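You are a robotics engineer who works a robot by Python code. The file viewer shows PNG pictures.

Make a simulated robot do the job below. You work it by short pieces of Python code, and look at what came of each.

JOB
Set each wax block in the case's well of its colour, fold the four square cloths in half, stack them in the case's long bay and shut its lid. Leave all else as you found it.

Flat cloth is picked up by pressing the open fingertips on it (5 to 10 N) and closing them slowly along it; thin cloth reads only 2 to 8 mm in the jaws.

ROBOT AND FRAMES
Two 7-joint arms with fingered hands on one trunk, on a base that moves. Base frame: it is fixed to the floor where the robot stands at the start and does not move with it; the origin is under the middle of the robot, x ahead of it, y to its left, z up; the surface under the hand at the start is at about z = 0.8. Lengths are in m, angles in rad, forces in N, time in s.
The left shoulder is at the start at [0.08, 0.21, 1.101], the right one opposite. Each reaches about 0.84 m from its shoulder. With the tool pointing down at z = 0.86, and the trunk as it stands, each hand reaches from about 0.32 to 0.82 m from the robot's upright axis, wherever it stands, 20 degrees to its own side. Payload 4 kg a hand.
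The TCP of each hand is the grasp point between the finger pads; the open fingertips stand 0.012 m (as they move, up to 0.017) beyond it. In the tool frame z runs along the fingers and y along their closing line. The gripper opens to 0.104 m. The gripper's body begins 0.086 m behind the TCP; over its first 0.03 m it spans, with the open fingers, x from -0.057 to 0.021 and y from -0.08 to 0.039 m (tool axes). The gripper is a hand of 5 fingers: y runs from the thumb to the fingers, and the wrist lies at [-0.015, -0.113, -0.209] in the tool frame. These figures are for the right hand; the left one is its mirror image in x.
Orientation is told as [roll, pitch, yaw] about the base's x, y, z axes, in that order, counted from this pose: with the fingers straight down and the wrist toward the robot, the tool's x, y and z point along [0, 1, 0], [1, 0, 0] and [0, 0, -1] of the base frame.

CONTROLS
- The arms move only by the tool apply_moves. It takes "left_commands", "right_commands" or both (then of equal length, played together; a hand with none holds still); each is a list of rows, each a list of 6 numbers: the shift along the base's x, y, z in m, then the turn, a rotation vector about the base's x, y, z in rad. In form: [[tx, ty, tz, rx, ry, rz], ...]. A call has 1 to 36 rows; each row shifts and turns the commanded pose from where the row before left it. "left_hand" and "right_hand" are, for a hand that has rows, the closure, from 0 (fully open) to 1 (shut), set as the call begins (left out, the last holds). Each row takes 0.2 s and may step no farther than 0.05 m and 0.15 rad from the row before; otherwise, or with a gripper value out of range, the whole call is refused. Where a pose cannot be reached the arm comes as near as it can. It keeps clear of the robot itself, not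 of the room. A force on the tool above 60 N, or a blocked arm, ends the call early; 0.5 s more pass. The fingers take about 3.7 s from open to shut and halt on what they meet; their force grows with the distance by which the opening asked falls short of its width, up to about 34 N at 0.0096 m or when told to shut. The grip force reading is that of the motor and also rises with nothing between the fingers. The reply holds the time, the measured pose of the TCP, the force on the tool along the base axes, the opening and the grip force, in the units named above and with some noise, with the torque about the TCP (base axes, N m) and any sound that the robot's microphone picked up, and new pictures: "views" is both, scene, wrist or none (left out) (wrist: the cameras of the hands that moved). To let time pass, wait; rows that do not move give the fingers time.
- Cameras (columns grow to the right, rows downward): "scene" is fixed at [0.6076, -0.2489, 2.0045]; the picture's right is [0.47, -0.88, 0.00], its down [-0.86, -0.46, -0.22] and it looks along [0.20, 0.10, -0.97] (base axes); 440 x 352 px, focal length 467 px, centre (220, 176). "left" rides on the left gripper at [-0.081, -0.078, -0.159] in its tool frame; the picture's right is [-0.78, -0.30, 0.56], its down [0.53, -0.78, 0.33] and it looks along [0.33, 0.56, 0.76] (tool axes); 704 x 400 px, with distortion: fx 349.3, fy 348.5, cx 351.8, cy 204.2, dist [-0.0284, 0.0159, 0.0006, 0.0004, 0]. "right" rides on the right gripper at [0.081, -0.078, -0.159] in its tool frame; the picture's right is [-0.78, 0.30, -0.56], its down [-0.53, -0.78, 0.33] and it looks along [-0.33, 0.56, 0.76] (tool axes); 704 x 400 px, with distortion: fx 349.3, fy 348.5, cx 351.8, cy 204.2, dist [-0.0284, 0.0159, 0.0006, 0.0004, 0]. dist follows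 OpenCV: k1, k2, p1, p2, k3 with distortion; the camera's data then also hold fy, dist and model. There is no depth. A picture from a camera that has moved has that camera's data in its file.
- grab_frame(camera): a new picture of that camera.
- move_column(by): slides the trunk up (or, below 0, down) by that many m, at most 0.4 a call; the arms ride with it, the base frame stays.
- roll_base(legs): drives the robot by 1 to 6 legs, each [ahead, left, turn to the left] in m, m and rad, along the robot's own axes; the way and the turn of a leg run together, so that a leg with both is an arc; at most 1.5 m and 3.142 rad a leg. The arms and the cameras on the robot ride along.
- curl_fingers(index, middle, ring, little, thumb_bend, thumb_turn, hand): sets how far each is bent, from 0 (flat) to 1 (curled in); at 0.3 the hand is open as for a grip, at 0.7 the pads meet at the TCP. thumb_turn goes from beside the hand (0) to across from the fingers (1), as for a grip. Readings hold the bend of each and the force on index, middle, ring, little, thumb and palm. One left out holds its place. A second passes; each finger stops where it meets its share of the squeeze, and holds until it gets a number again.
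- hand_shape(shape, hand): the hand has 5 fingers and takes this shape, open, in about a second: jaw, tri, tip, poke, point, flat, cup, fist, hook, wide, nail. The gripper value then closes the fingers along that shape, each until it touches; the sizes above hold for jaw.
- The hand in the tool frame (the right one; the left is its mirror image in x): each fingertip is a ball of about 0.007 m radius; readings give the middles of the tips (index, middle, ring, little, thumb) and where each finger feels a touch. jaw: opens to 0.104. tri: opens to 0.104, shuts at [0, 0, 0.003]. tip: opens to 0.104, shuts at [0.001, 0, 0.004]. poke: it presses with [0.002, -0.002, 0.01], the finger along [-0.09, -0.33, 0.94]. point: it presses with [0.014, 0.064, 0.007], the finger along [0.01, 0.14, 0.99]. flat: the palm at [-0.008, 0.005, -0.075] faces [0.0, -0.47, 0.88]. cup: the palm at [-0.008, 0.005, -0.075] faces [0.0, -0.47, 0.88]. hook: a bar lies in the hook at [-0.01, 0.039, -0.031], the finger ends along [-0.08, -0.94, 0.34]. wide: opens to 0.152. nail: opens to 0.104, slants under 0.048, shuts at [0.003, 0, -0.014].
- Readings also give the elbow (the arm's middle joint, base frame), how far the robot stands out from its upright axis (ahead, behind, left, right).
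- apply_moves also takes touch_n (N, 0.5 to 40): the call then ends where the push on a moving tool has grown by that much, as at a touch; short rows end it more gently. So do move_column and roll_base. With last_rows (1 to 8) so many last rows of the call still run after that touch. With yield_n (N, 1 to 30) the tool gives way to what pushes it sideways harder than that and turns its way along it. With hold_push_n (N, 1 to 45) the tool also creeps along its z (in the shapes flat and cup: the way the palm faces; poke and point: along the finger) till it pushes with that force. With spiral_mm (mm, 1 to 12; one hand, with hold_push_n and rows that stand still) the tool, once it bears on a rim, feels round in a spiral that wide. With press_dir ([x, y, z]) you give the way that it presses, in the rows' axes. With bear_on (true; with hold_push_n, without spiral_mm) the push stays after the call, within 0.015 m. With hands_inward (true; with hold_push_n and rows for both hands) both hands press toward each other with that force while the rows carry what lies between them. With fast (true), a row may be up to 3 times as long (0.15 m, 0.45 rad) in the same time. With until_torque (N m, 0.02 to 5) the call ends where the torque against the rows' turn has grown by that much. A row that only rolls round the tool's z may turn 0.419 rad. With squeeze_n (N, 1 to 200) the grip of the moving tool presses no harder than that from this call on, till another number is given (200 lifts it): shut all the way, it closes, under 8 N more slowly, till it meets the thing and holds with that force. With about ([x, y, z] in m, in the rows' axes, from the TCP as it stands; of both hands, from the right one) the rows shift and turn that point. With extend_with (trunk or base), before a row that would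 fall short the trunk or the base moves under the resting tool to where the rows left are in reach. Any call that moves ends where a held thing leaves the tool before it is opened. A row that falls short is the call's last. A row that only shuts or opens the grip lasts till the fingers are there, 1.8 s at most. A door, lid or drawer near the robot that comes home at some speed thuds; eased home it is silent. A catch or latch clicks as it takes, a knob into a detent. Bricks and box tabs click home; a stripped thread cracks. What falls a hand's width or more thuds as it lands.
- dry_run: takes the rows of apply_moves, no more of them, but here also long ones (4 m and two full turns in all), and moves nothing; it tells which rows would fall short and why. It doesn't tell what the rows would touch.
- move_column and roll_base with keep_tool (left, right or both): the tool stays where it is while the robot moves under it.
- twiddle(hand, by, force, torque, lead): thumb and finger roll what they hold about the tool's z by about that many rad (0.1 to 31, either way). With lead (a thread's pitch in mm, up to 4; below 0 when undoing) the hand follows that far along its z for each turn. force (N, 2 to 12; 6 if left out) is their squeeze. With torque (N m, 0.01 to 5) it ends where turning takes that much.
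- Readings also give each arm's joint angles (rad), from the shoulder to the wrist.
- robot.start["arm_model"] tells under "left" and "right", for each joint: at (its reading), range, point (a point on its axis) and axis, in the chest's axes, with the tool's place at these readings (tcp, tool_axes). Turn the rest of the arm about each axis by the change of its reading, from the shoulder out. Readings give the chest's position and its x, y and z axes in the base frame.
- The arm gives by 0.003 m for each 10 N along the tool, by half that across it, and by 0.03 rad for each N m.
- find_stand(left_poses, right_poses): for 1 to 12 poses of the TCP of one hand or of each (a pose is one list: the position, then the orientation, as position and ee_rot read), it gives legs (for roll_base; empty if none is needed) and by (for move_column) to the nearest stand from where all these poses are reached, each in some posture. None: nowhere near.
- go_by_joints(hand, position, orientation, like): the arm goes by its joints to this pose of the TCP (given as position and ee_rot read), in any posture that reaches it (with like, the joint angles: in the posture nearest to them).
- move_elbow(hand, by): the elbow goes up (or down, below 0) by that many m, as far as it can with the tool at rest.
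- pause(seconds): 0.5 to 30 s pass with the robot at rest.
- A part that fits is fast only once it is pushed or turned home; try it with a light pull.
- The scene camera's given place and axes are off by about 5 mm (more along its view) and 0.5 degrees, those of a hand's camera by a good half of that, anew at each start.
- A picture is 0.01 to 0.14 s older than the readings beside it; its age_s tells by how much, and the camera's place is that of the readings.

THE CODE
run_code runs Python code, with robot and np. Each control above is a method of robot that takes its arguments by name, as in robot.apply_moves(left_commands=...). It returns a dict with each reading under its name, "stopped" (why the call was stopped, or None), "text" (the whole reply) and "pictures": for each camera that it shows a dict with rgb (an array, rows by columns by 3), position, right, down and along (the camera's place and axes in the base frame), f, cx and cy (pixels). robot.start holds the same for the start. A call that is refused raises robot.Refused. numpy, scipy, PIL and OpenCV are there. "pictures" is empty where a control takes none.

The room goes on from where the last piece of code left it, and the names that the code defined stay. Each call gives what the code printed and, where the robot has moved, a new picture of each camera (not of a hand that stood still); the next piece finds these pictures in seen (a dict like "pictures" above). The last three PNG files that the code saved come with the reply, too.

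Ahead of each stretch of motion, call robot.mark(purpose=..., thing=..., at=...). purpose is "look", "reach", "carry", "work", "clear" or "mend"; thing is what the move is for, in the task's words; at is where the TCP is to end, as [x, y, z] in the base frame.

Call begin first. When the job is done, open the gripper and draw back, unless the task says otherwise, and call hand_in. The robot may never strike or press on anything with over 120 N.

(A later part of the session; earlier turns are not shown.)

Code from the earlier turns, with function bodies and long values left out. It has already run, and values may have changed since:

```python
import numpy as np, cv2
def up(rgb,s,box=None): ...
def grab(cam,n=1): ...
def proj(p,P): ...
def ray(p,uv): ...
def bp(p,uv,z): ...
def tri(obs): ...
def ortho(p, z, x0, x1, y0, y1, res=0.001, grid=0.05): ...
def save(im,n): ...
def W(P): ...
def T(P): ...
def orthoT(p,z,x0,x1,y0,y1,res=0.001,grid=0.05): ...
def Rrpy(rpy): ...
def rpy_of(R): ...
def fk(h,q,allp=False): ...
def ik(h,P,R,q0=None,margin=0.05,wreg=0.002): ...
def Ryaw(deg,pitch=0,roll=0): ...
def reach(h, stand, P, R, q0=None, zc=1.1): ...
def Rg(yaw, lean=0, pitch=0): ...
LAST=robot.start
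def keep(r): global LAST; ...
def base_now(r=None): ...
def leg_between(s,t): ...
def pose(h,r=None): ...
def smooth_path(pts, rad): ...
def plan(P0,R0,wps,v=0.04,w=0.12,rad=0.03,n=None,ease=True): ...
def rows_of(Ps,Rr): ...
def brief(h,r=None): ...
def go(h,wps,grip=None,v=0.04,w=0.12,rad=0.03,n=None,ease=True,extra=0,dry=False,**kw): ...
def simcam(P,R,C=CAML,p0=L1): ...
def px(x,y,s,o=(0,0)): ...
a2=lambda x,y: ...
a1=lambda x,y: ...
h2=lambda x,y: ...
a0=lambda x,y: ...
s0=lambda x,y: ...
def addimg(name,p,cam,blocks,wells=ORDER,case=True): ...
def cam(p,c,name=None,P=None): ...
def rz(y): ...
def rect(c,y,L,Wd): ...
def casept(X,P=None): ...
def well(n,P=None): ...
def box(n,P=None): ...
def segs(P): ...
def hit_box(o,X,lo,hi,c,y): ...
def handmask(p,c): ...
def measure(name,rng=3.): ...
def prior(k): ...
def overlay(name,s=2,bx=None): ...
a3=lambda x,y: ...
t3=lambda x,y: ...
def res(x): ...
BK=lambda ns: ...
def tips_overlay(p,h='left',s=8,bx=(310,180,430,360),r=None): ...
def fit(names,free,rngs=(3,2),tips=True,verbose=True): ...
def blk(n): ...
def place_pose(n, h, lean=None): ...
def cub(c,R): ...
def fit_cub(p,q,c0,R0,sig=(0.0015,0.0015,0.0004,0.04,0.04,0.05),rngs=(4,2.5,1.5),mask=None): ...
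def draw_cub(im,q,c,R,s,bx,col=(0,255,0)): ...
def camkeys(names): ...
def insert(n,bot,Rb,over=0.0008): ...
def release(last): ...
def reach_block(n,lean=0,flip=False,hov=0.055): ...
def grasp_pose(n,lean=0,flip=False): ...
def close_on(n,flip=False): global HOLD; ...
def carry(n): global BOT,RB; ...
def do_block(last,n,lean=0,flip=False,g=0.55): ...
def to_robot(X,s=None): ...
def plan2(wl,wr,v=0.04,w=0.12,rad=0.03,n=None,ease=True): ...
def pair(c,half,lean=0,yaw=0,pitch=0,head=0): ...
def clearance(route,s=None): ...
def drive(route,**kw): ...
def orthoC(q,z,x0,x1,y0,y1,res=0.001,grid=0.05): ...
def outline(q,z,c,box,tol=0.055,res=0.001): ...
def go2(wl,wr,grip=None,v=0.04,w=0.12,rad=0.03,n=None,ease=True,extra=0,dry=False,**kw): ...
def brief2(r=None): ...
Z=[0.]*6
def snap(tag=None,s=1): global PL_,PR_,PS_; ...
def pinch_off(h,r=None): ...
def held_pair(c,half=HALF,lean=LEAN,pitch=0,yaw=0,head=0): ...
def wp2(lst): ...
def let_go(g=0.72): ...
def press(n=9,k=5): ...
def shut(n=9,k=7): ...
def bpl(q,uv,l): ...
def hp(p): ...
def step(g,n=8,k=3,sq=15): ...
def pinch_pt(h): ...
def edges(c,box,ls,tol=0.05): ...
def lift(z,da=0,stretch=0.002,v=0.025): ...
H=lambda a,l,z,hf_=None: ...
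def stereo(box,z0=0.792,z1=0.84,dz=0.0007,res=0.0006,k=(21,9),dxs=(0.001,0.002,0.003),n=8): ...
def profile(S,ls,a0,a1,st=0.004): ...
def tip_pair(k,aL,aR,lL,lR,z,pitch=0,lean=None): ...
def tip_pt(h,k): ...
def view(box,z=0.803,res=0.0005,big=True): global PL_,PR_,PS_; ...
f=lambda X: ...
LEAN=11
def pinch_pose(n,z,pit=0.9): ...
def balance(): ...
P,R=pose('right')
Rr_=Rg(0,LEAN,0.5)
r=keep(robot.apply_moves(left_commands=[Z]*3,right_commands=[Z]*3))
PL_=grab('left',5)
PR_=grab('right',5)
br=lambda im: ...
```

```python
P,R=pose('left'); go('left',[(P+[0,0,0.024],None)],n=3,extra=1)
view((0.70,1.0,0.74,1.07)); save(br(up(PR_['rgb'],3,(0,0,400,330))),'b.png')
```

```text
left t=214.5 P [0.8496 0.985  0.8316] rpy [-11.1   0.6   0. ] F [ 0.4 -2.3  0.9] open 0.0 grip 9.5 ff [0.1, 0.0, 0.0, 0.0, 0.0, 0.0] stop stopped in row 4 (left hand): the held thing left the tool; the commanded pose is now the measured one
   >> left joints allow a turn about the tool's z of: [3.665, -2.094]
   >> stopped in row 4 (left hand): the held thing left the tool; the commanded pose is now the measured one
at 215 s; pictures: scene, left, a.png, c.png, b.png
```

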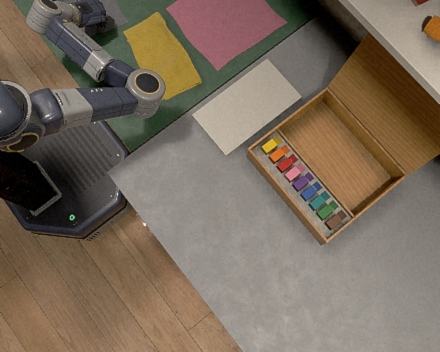

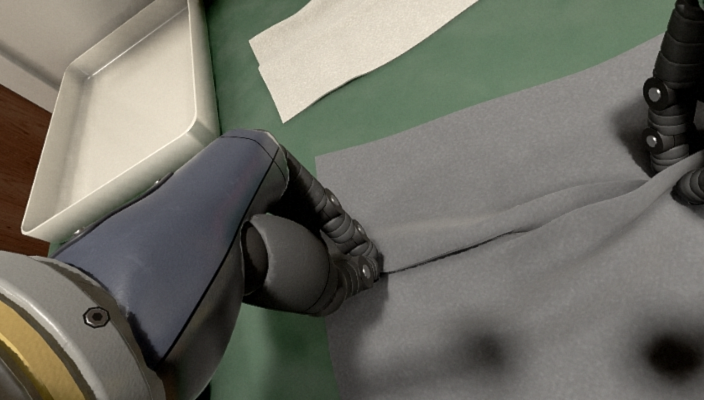

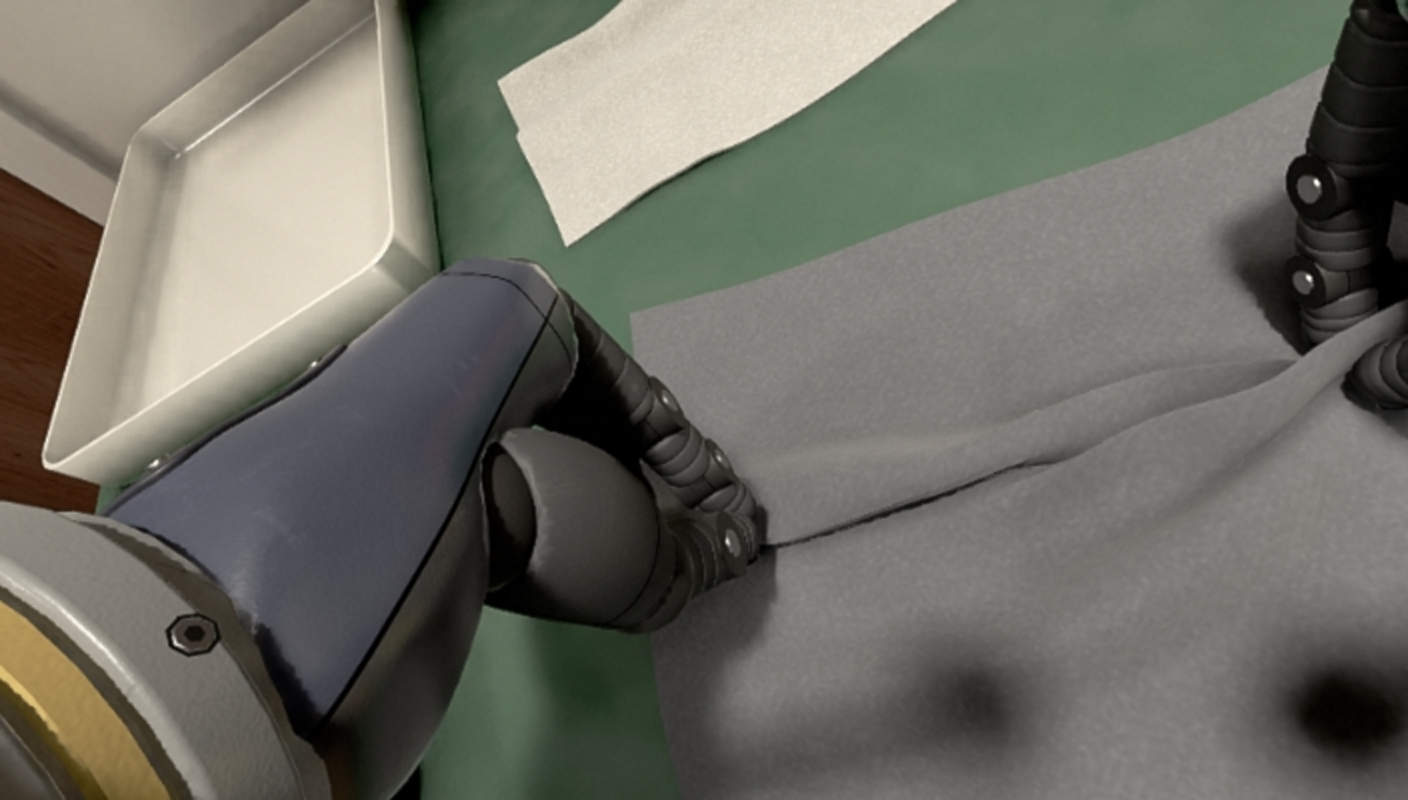

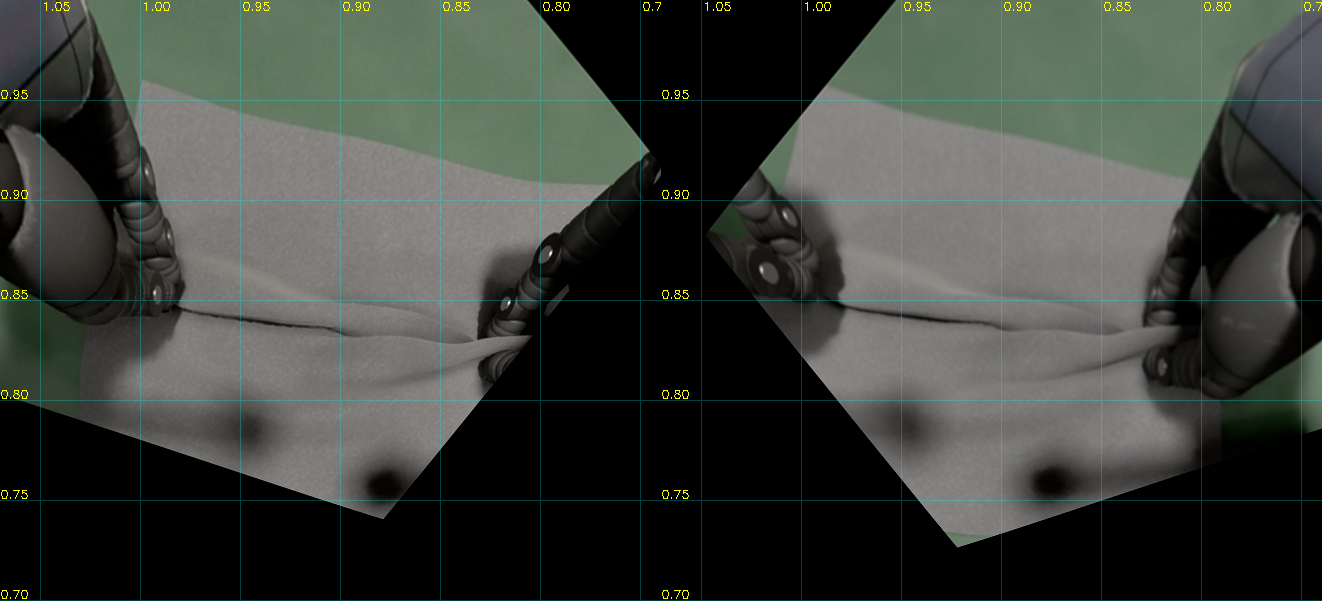

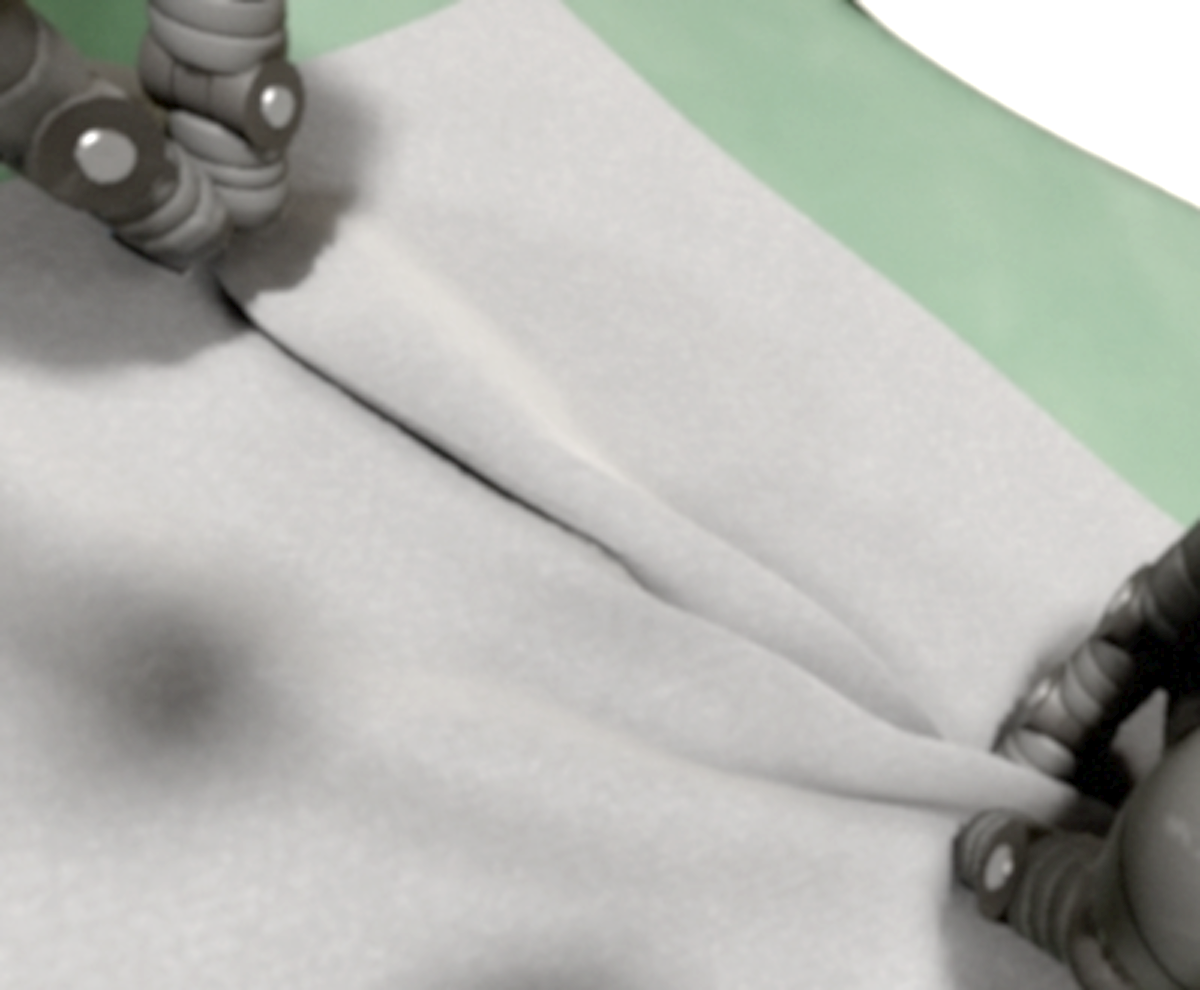

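```python
robot.mark(purpose='mend',thing='grey cloth',at=W([0.853,0.98,0.812]).tolist())
Rl_=Rg(0,-LEAN,0.7)
go('left',[([0.853,0.98,0.833],Rl_)],grip=0.52,n=1,extra=1)
go('left',[([0.853,0.98,0.8145],Rl_)],n=3)
r=keep(robot.apply_moves(left_commands=[[0,0,-0.002,0,0,0]]+[Z]*4,hold_push_n=10,press_dir=[0,0,-1])); brief('left')
r=keep(robot.apply_moves(left_commands=[Z]*2,left_hand=0.28,hold_push_n=8,press_dir=[0,0,-1])); brief('left'); print(r['left_fingertips'][::4])
view((0.70,1.0,0.74,1.07)); save(br(up(PR_['rgb'],3,(0,0,400,330))),'b.png')
```

```text
left t=215.4 P [0.8524 0.9798 0.8333] rpy [-11.1   0.6   0. ] F [ 0.3 -3.1  0.5] open 0.0483 grip 0.0 ff [0.0, 0.0, 0.1, 0.0, 0.1, 0.0] stop None
   >> left joints allow a turn about the tool's z of: [3.665, -2.094]
left t=216.5 P [0.8532 0.9797 0.8146] rpy [-10.9   1.   -0.5] F [ 3.  -0.8  3.2] open 0.0506 grip 0.1 ff [0.0, 0.0, 0.1, 0.0, 0.1, 0.0] stop None
   >> left joints allow a turn about the tool's z of: [3.665, -2.094]
left t=218.1 P [0.8537 0.9802 0.8123] rpy [-10.9   0.5  -0.4] F [ 0.6  1.2 12.1] open 0.0496 grip 0.0 ff [0.1, 0.0, 0.1, 0.1, 0.6, 0.0] stop None
   >> left joints allow a turn about the tool's z of: [3.665, -2.094]
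left t=219.8 P [0.855  0.9796 0.812 ] rpy [-10.9   0.4  -0.5] F [ 4.5 -2.2  5.1] open 0.0429 grip 1.9 ff [0.5, 0.0, 0.0, 0.0, 0.1, 0.0] stop None
   >> left joints allow a turn about the tool's z of: [3.665, -2.094]
[[-0.0014, 0.0269, 0.0041], [-0.0013, -0.0268, 0.0012]]
at 220 s; pictures: scene, right, left, a.png, c.png, b.png
```

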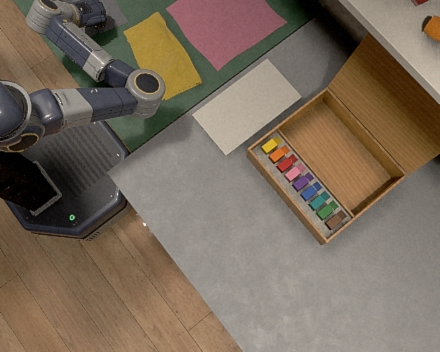

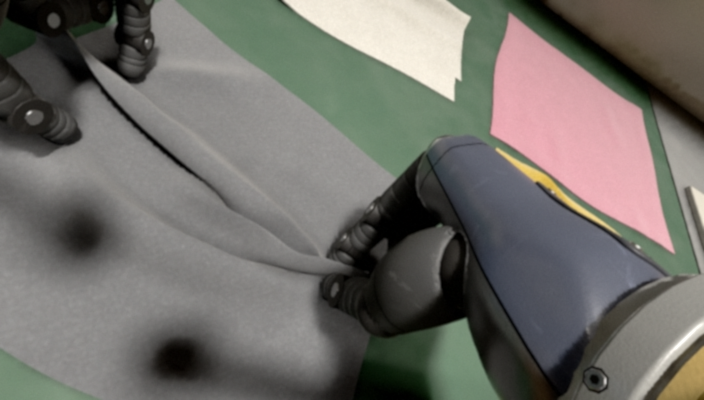

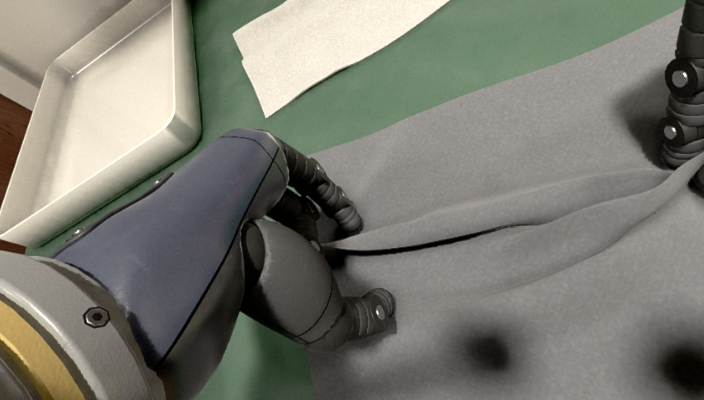

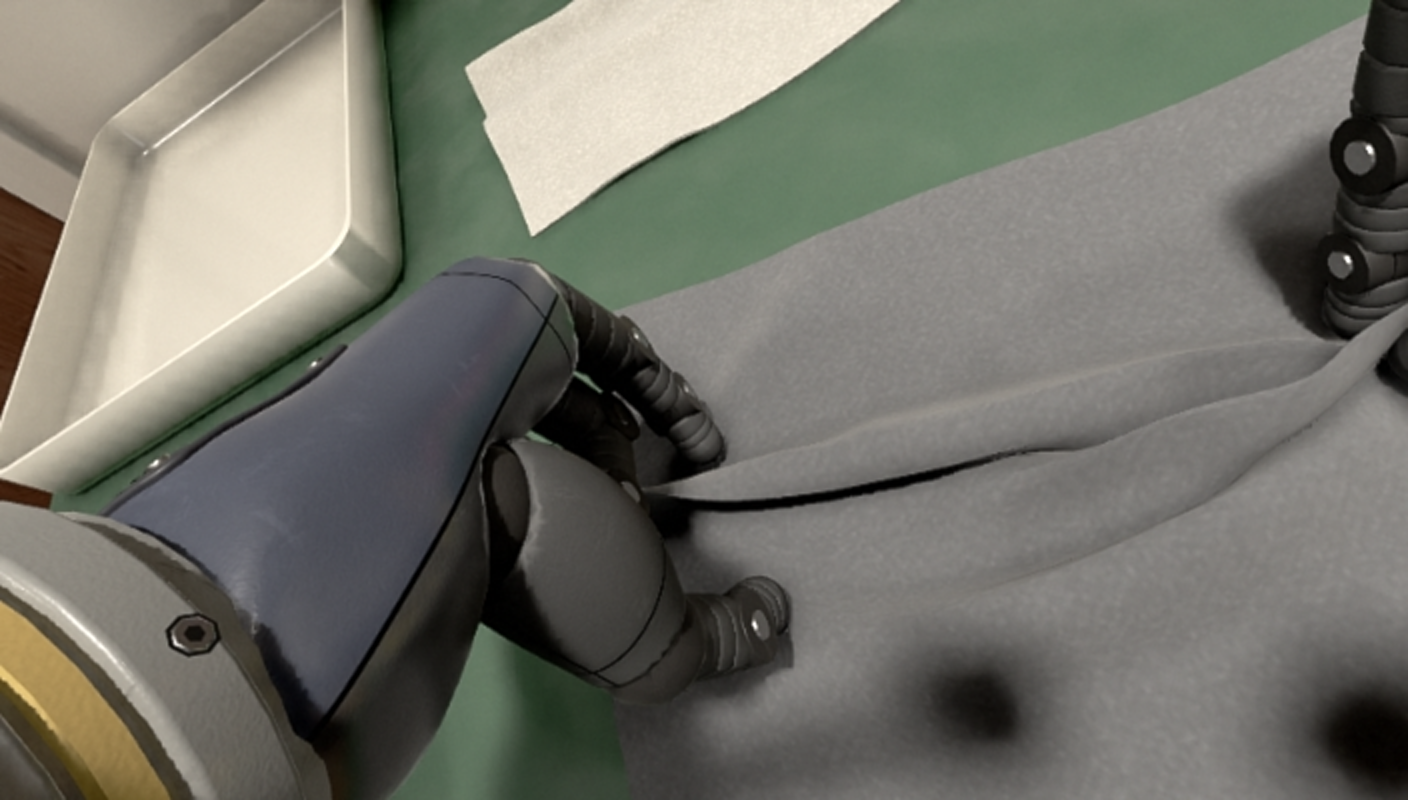

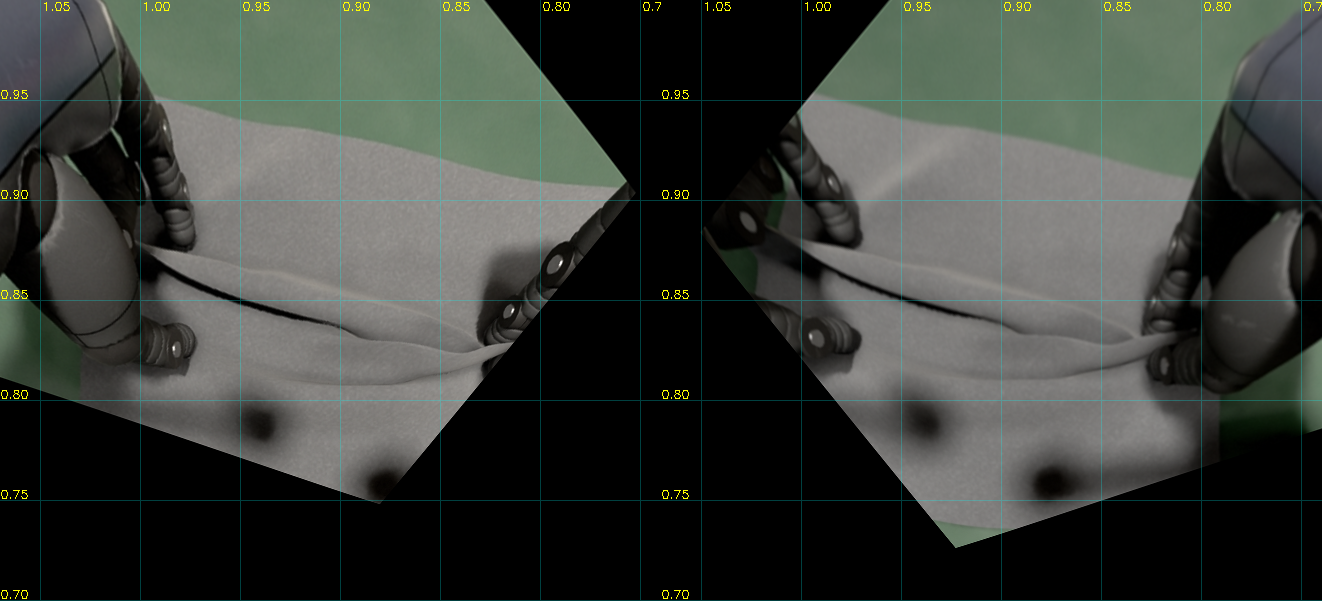

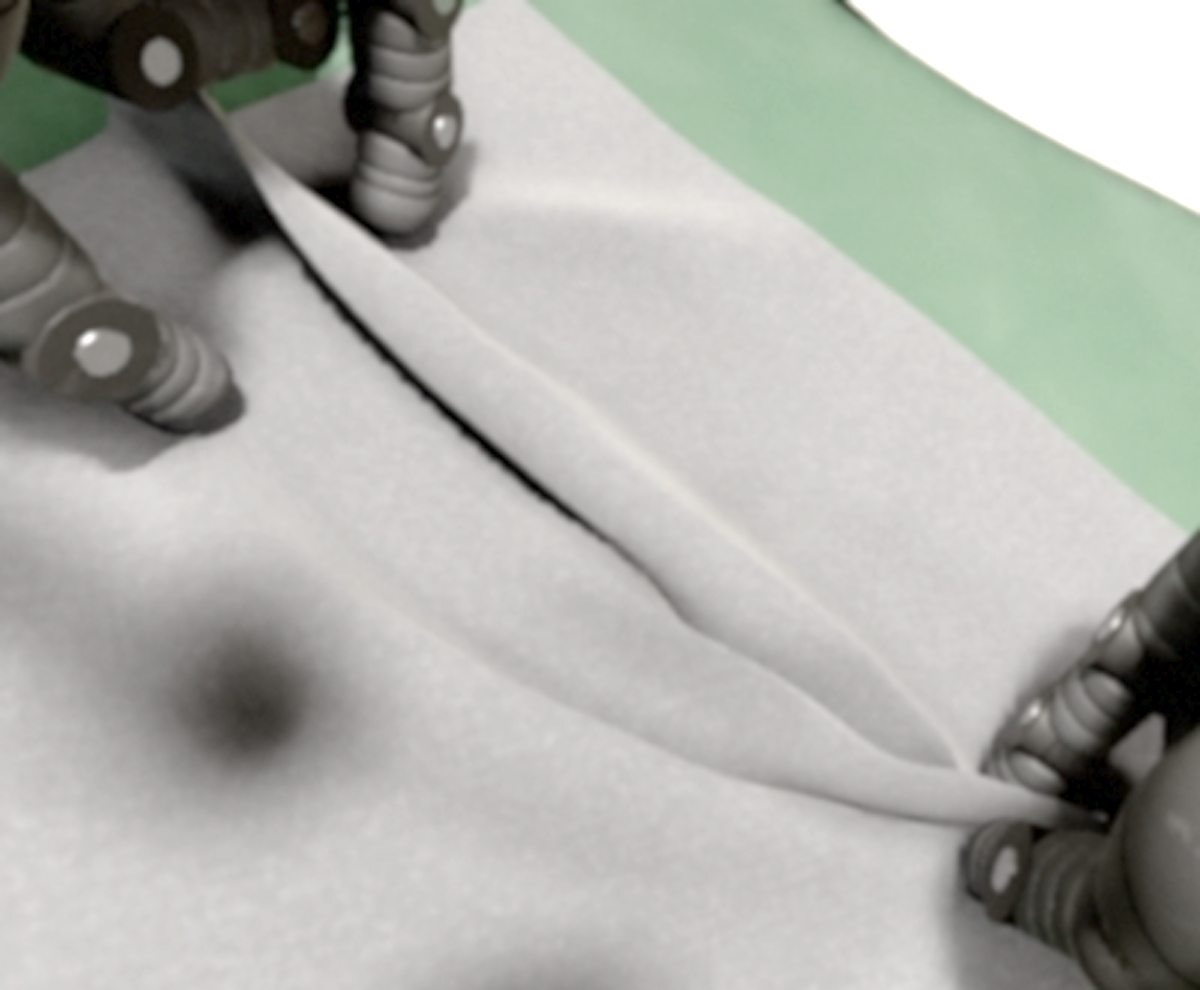

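```python
robot.mark(purpose='work',thing='grey cloth',at=W([0.93,0.985,0.822]).tolist())
r=keep(robot.apply_moves(left_commands=[W([0.003,0,0]).tolist()+[0,0,0]]*3+[Z]*5,left_hand=1.0,hold_push_n=5,press_dir=[0,0,-1],squeeze_n=15)); brief2(); print(r['left_fingertips'][::4],r['right_fingertips'][::4])
view((0.70,1.0,0.74,1.07)); save(br(up(PR_['rgb'],3,(0,0,400,330))),'b.png')
```

```text
left t=221.9 P [0.8622 0.9788 0.8107] rpy [-11.    0.9  -0.6] F [ 0.7 -3.1  7.1] open 0.0112 grip 15.1 ff [0.1, 0.0, 0.0, 0.0, 0.0, 0.1]
right t=221.9 P [0.8261 0.8215 0.8131] rpy [11.   0.5  0.1] F [1.5 2.5 4.3] open 0.0 grip 15.0 ff [0.0, 0.1, 0.0, 0.1, 0.0, 0.1]
[[-0.0015, 0.0047, 0.0012], [-0.0014, -0.0097, 0.0011]] [[0.0021, 0.0027, 0.0041], [-0.0012, -0.0121, 0.0035]]
at 222 s; pictures: scene, left, a.png, c.png, b.png
```

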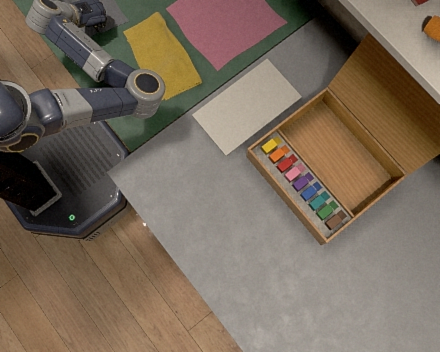

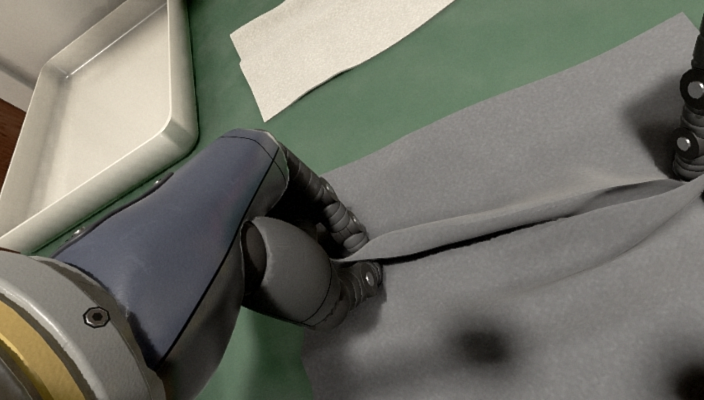

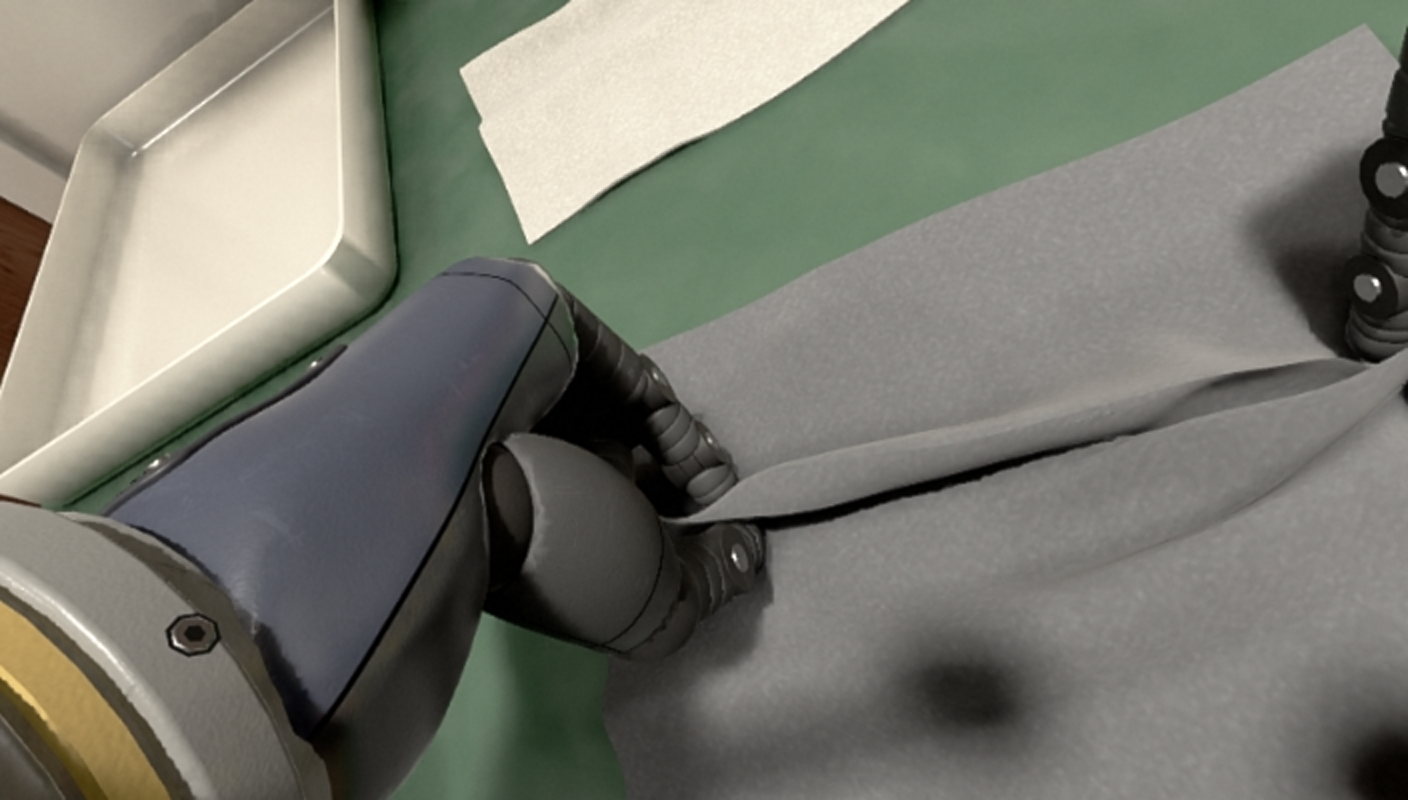

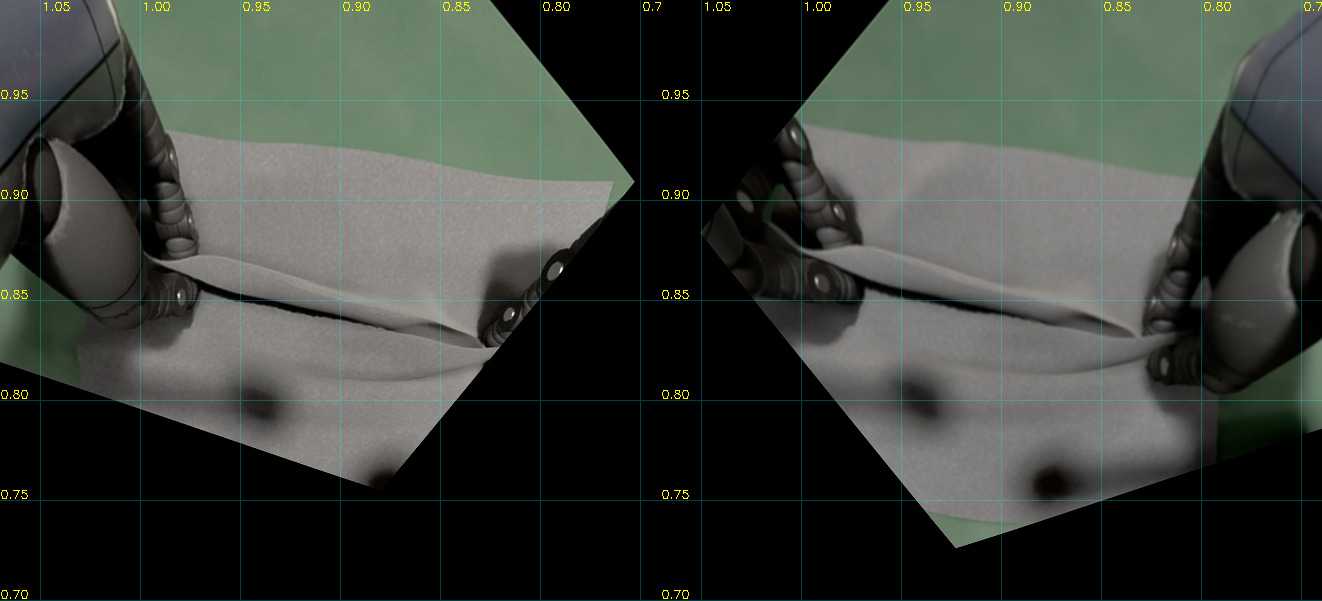

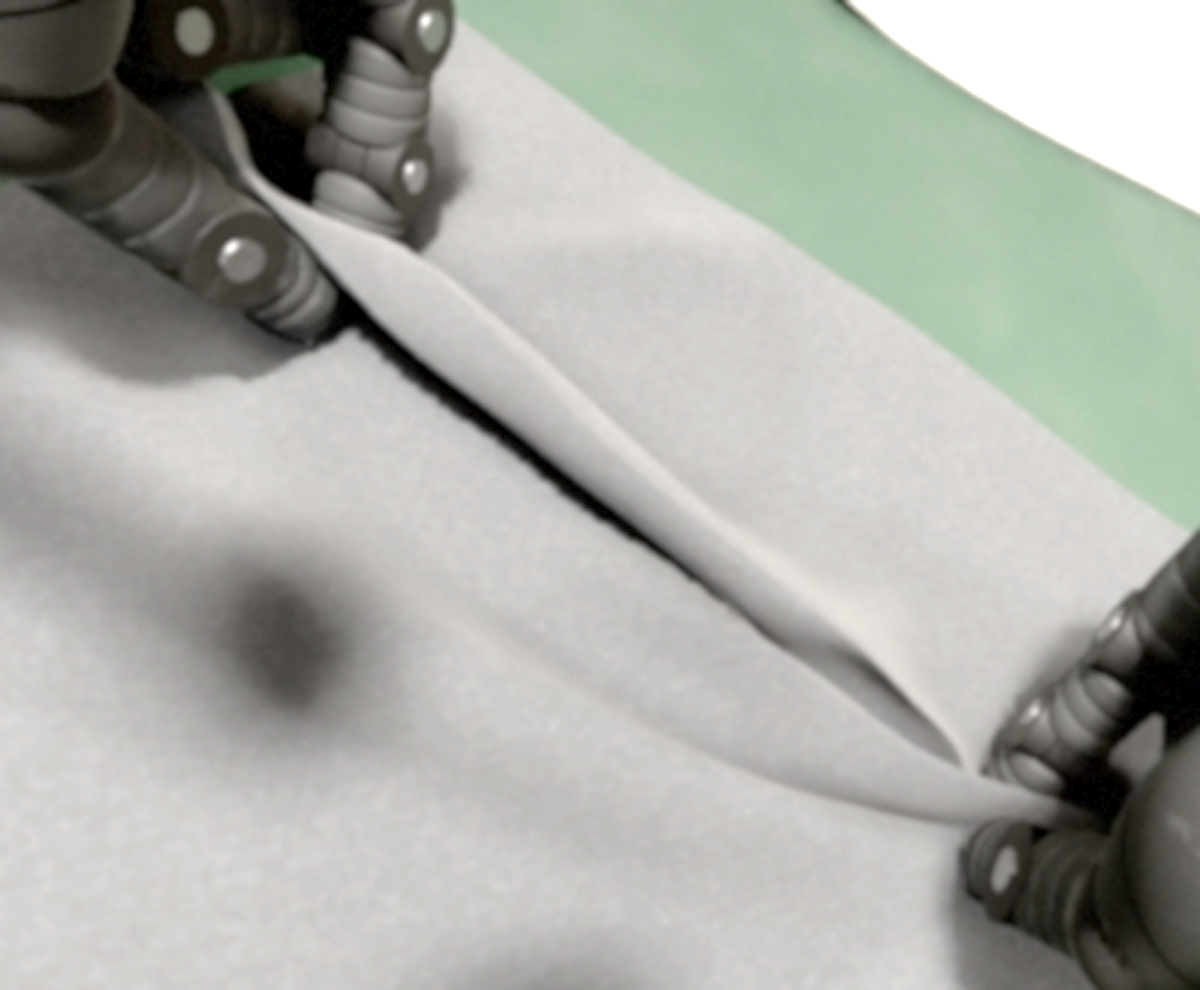

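```python
c,hf=lift(0.93,da=-0.012); print(c,hf)
PL_=grab('left',2); PR_=grab('right',2); save(br(np.vstack([PL_['rgb'],PR_['rgb']])),'b.png')
assert LAST['stopped'] is None
wl,wr=wp2([H(0.838,0.902,0.897),H(0.925,0.902,0.819)])
go2(wl,wr,v=0.02,rad=0.02,extra=1); view((0.74,1.02,0.74,1.07))
```

```text
left t=224.4 P [0.8316 0.9839 0.9282] rpy [-11.    0.1   0.1] F [ 1.4 -0.6  0. ] open 0.0048 grip 14.7 ff [0.0, 0.0, 0.1, 0.1, 0.0, 0.1]
right t=224.4 P [0.8326 0.8167 0.9321] rpy [10.9 -0.1  0. ] F [1.9 1.7 0.5] open 0.0 grip 6.8 ff [0.0, 0.0, 0.0, 0.0, 0.1, 0.0]
[0.8405 0.8999 0.8097] 0.08160676067589509
left t=227.6 P [0.9267 0.9856 0.8211] rpy [-10.7  -0.1   0.1] F [1.  0.4 1.1] open 0.0048 grip 15.4 ff [0.1, 0.0, 0.0, 0.1, 0.0, 0.0]
right t=227.6 P [0.93   0.8185 0.8222] rpy [10.9 -0.1  0.1] F [0.3 0.9 1.3] open 0.0 grip 6.7 ff [0.1, 0.0, 0.1, 0.1, 0.0, 0.1]
at 228 s; pictures: scene, right, left, b.png, a.png, c.png
```

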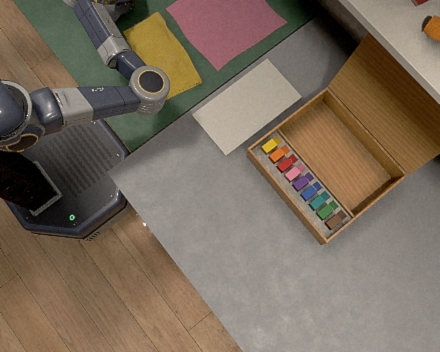

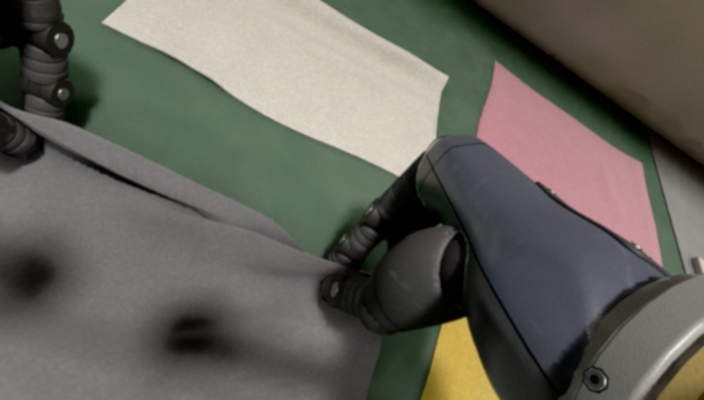

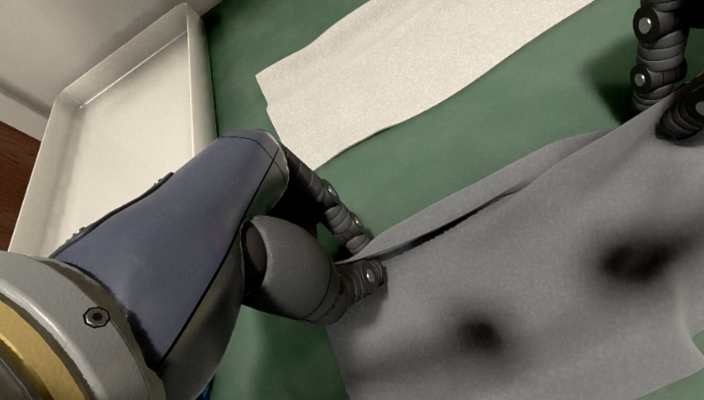

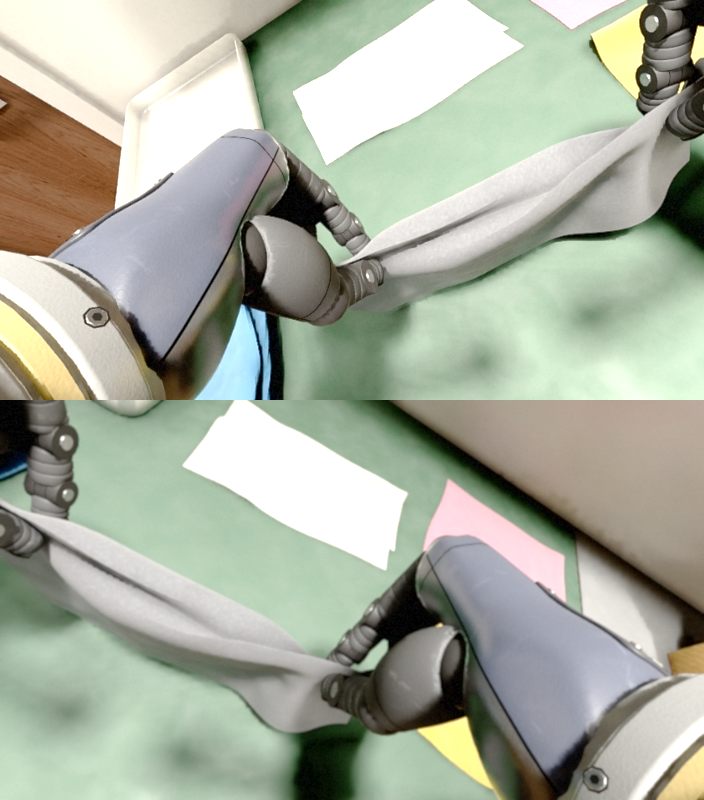

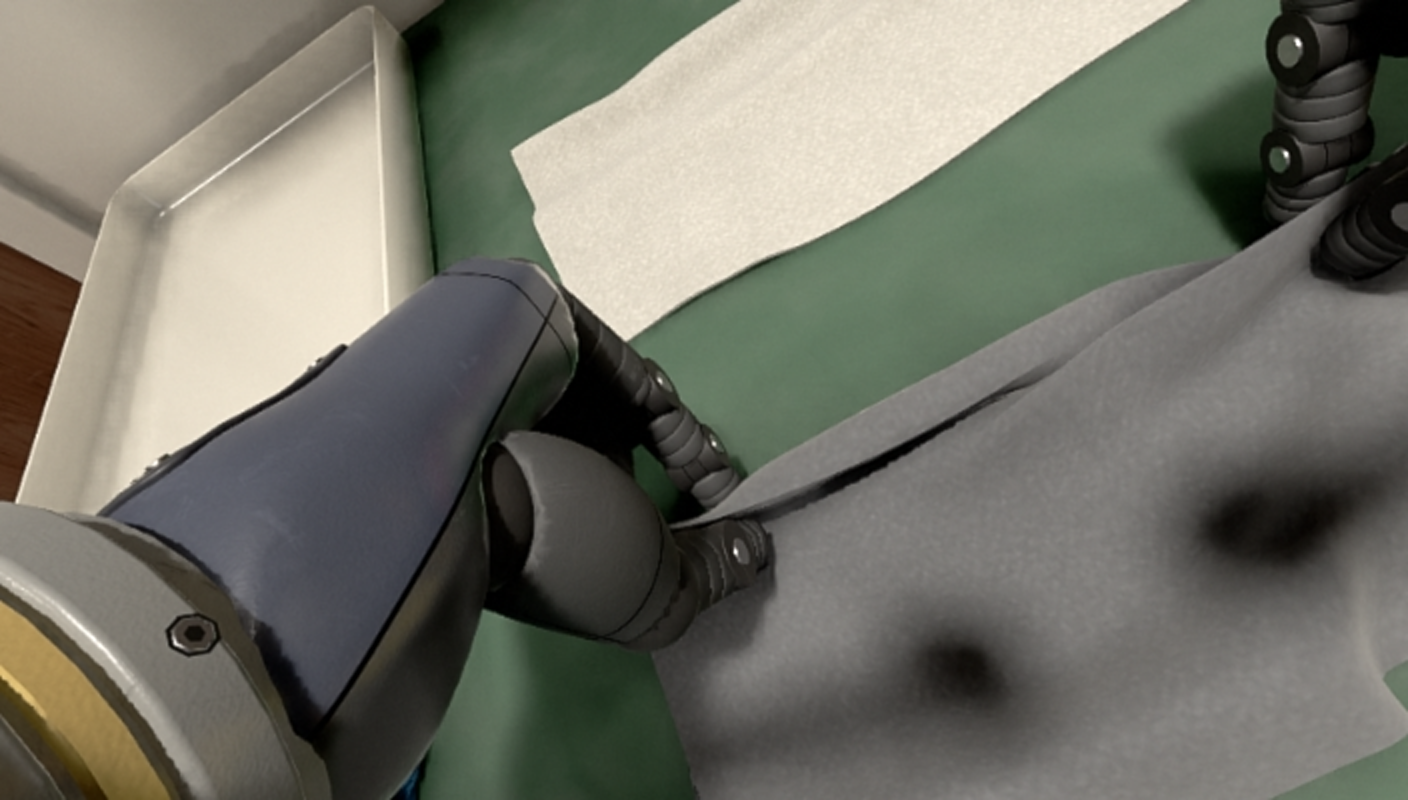

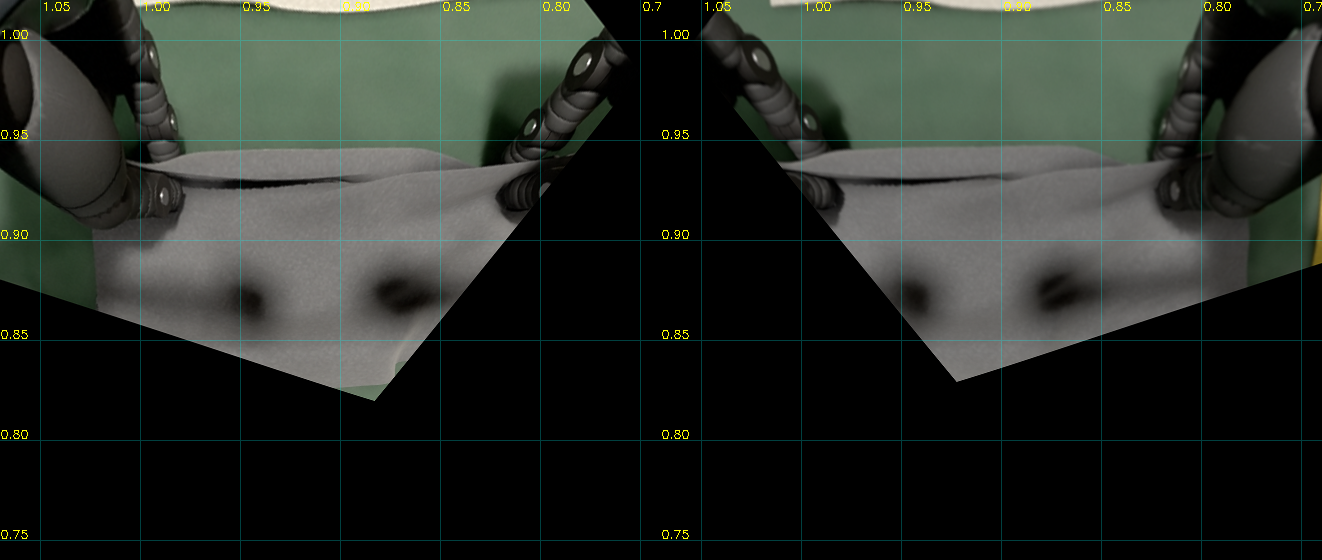

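```python
robot.mark(purpose='clear',thing='grey cloth',at=W([0.88,0.984,0.905]).tolist())
def open_fwd(g=0.6,up_=0.002,n=4):
    (PL,RL),(PR,RR)=pose('left'),pose('right'); th=0.104*(1-g)/2+0.008
    tl,tr=LAST['left_fingertips'][4][1],LAST['right_fingertips'][4][1]
    go2([(PL+[tl+th,0,up_],None)],[(PR+[tr+th,0,up_],None)],grip=g,n=n,ease=False,extra=1)
open_fwd(0.6)
(PL,RL),(PR,RR)=pose('left'),pose('right'); l,r_=pair([0.875,0.902,0.905],0.082,11,0,0)
go2([(PL+[0.004,0,0.06],None),l],[(PR+[0.004,0,0.06],None),r_],v=0.03,rad=0.025,extra=1)
view((0.76,1.04,0.74,1.07))
```

```text
left t=228.8 P [0.9461 0.9858 0.8229] rpy [-10.7  -0.1   0.1] F [ 0.5 -1.4  0.1] open 0.0413 grip 0.1 ff [0.0, 0.0, 0.1, 0.0, 0.0, 0.0]
right t=228.8 P [0.9468 0.8186 0.8241] rpy [10.9 -0.1  0.1] F [0.2 1.4 1.2] open 0.0419 grip 0.1 ff [0.0, 0.0, 0.1, 0.0, 0.0, 0.1]
left t=230.6 P [0.8753 0.9839 0.9056] rpy [-11.1   0.    0.1] F [ 1.1 -2.   1.4] open 0.0413 grip 0.1 ff [0.1, 0.0, 0.0, 0.0, 0.0, 0.1]
right t=230.6 P [0.8755 0.8198 0.9053] rpy [11.   0.4  0. ] F [3.1 1.2 0.3] open 0.0419 grip 0.1 ff [0.0, 0.0, 0.0, 0.0, 0.0, 0.1]
at 231 s; pictures: scene, right, left, a.png, c.png
```

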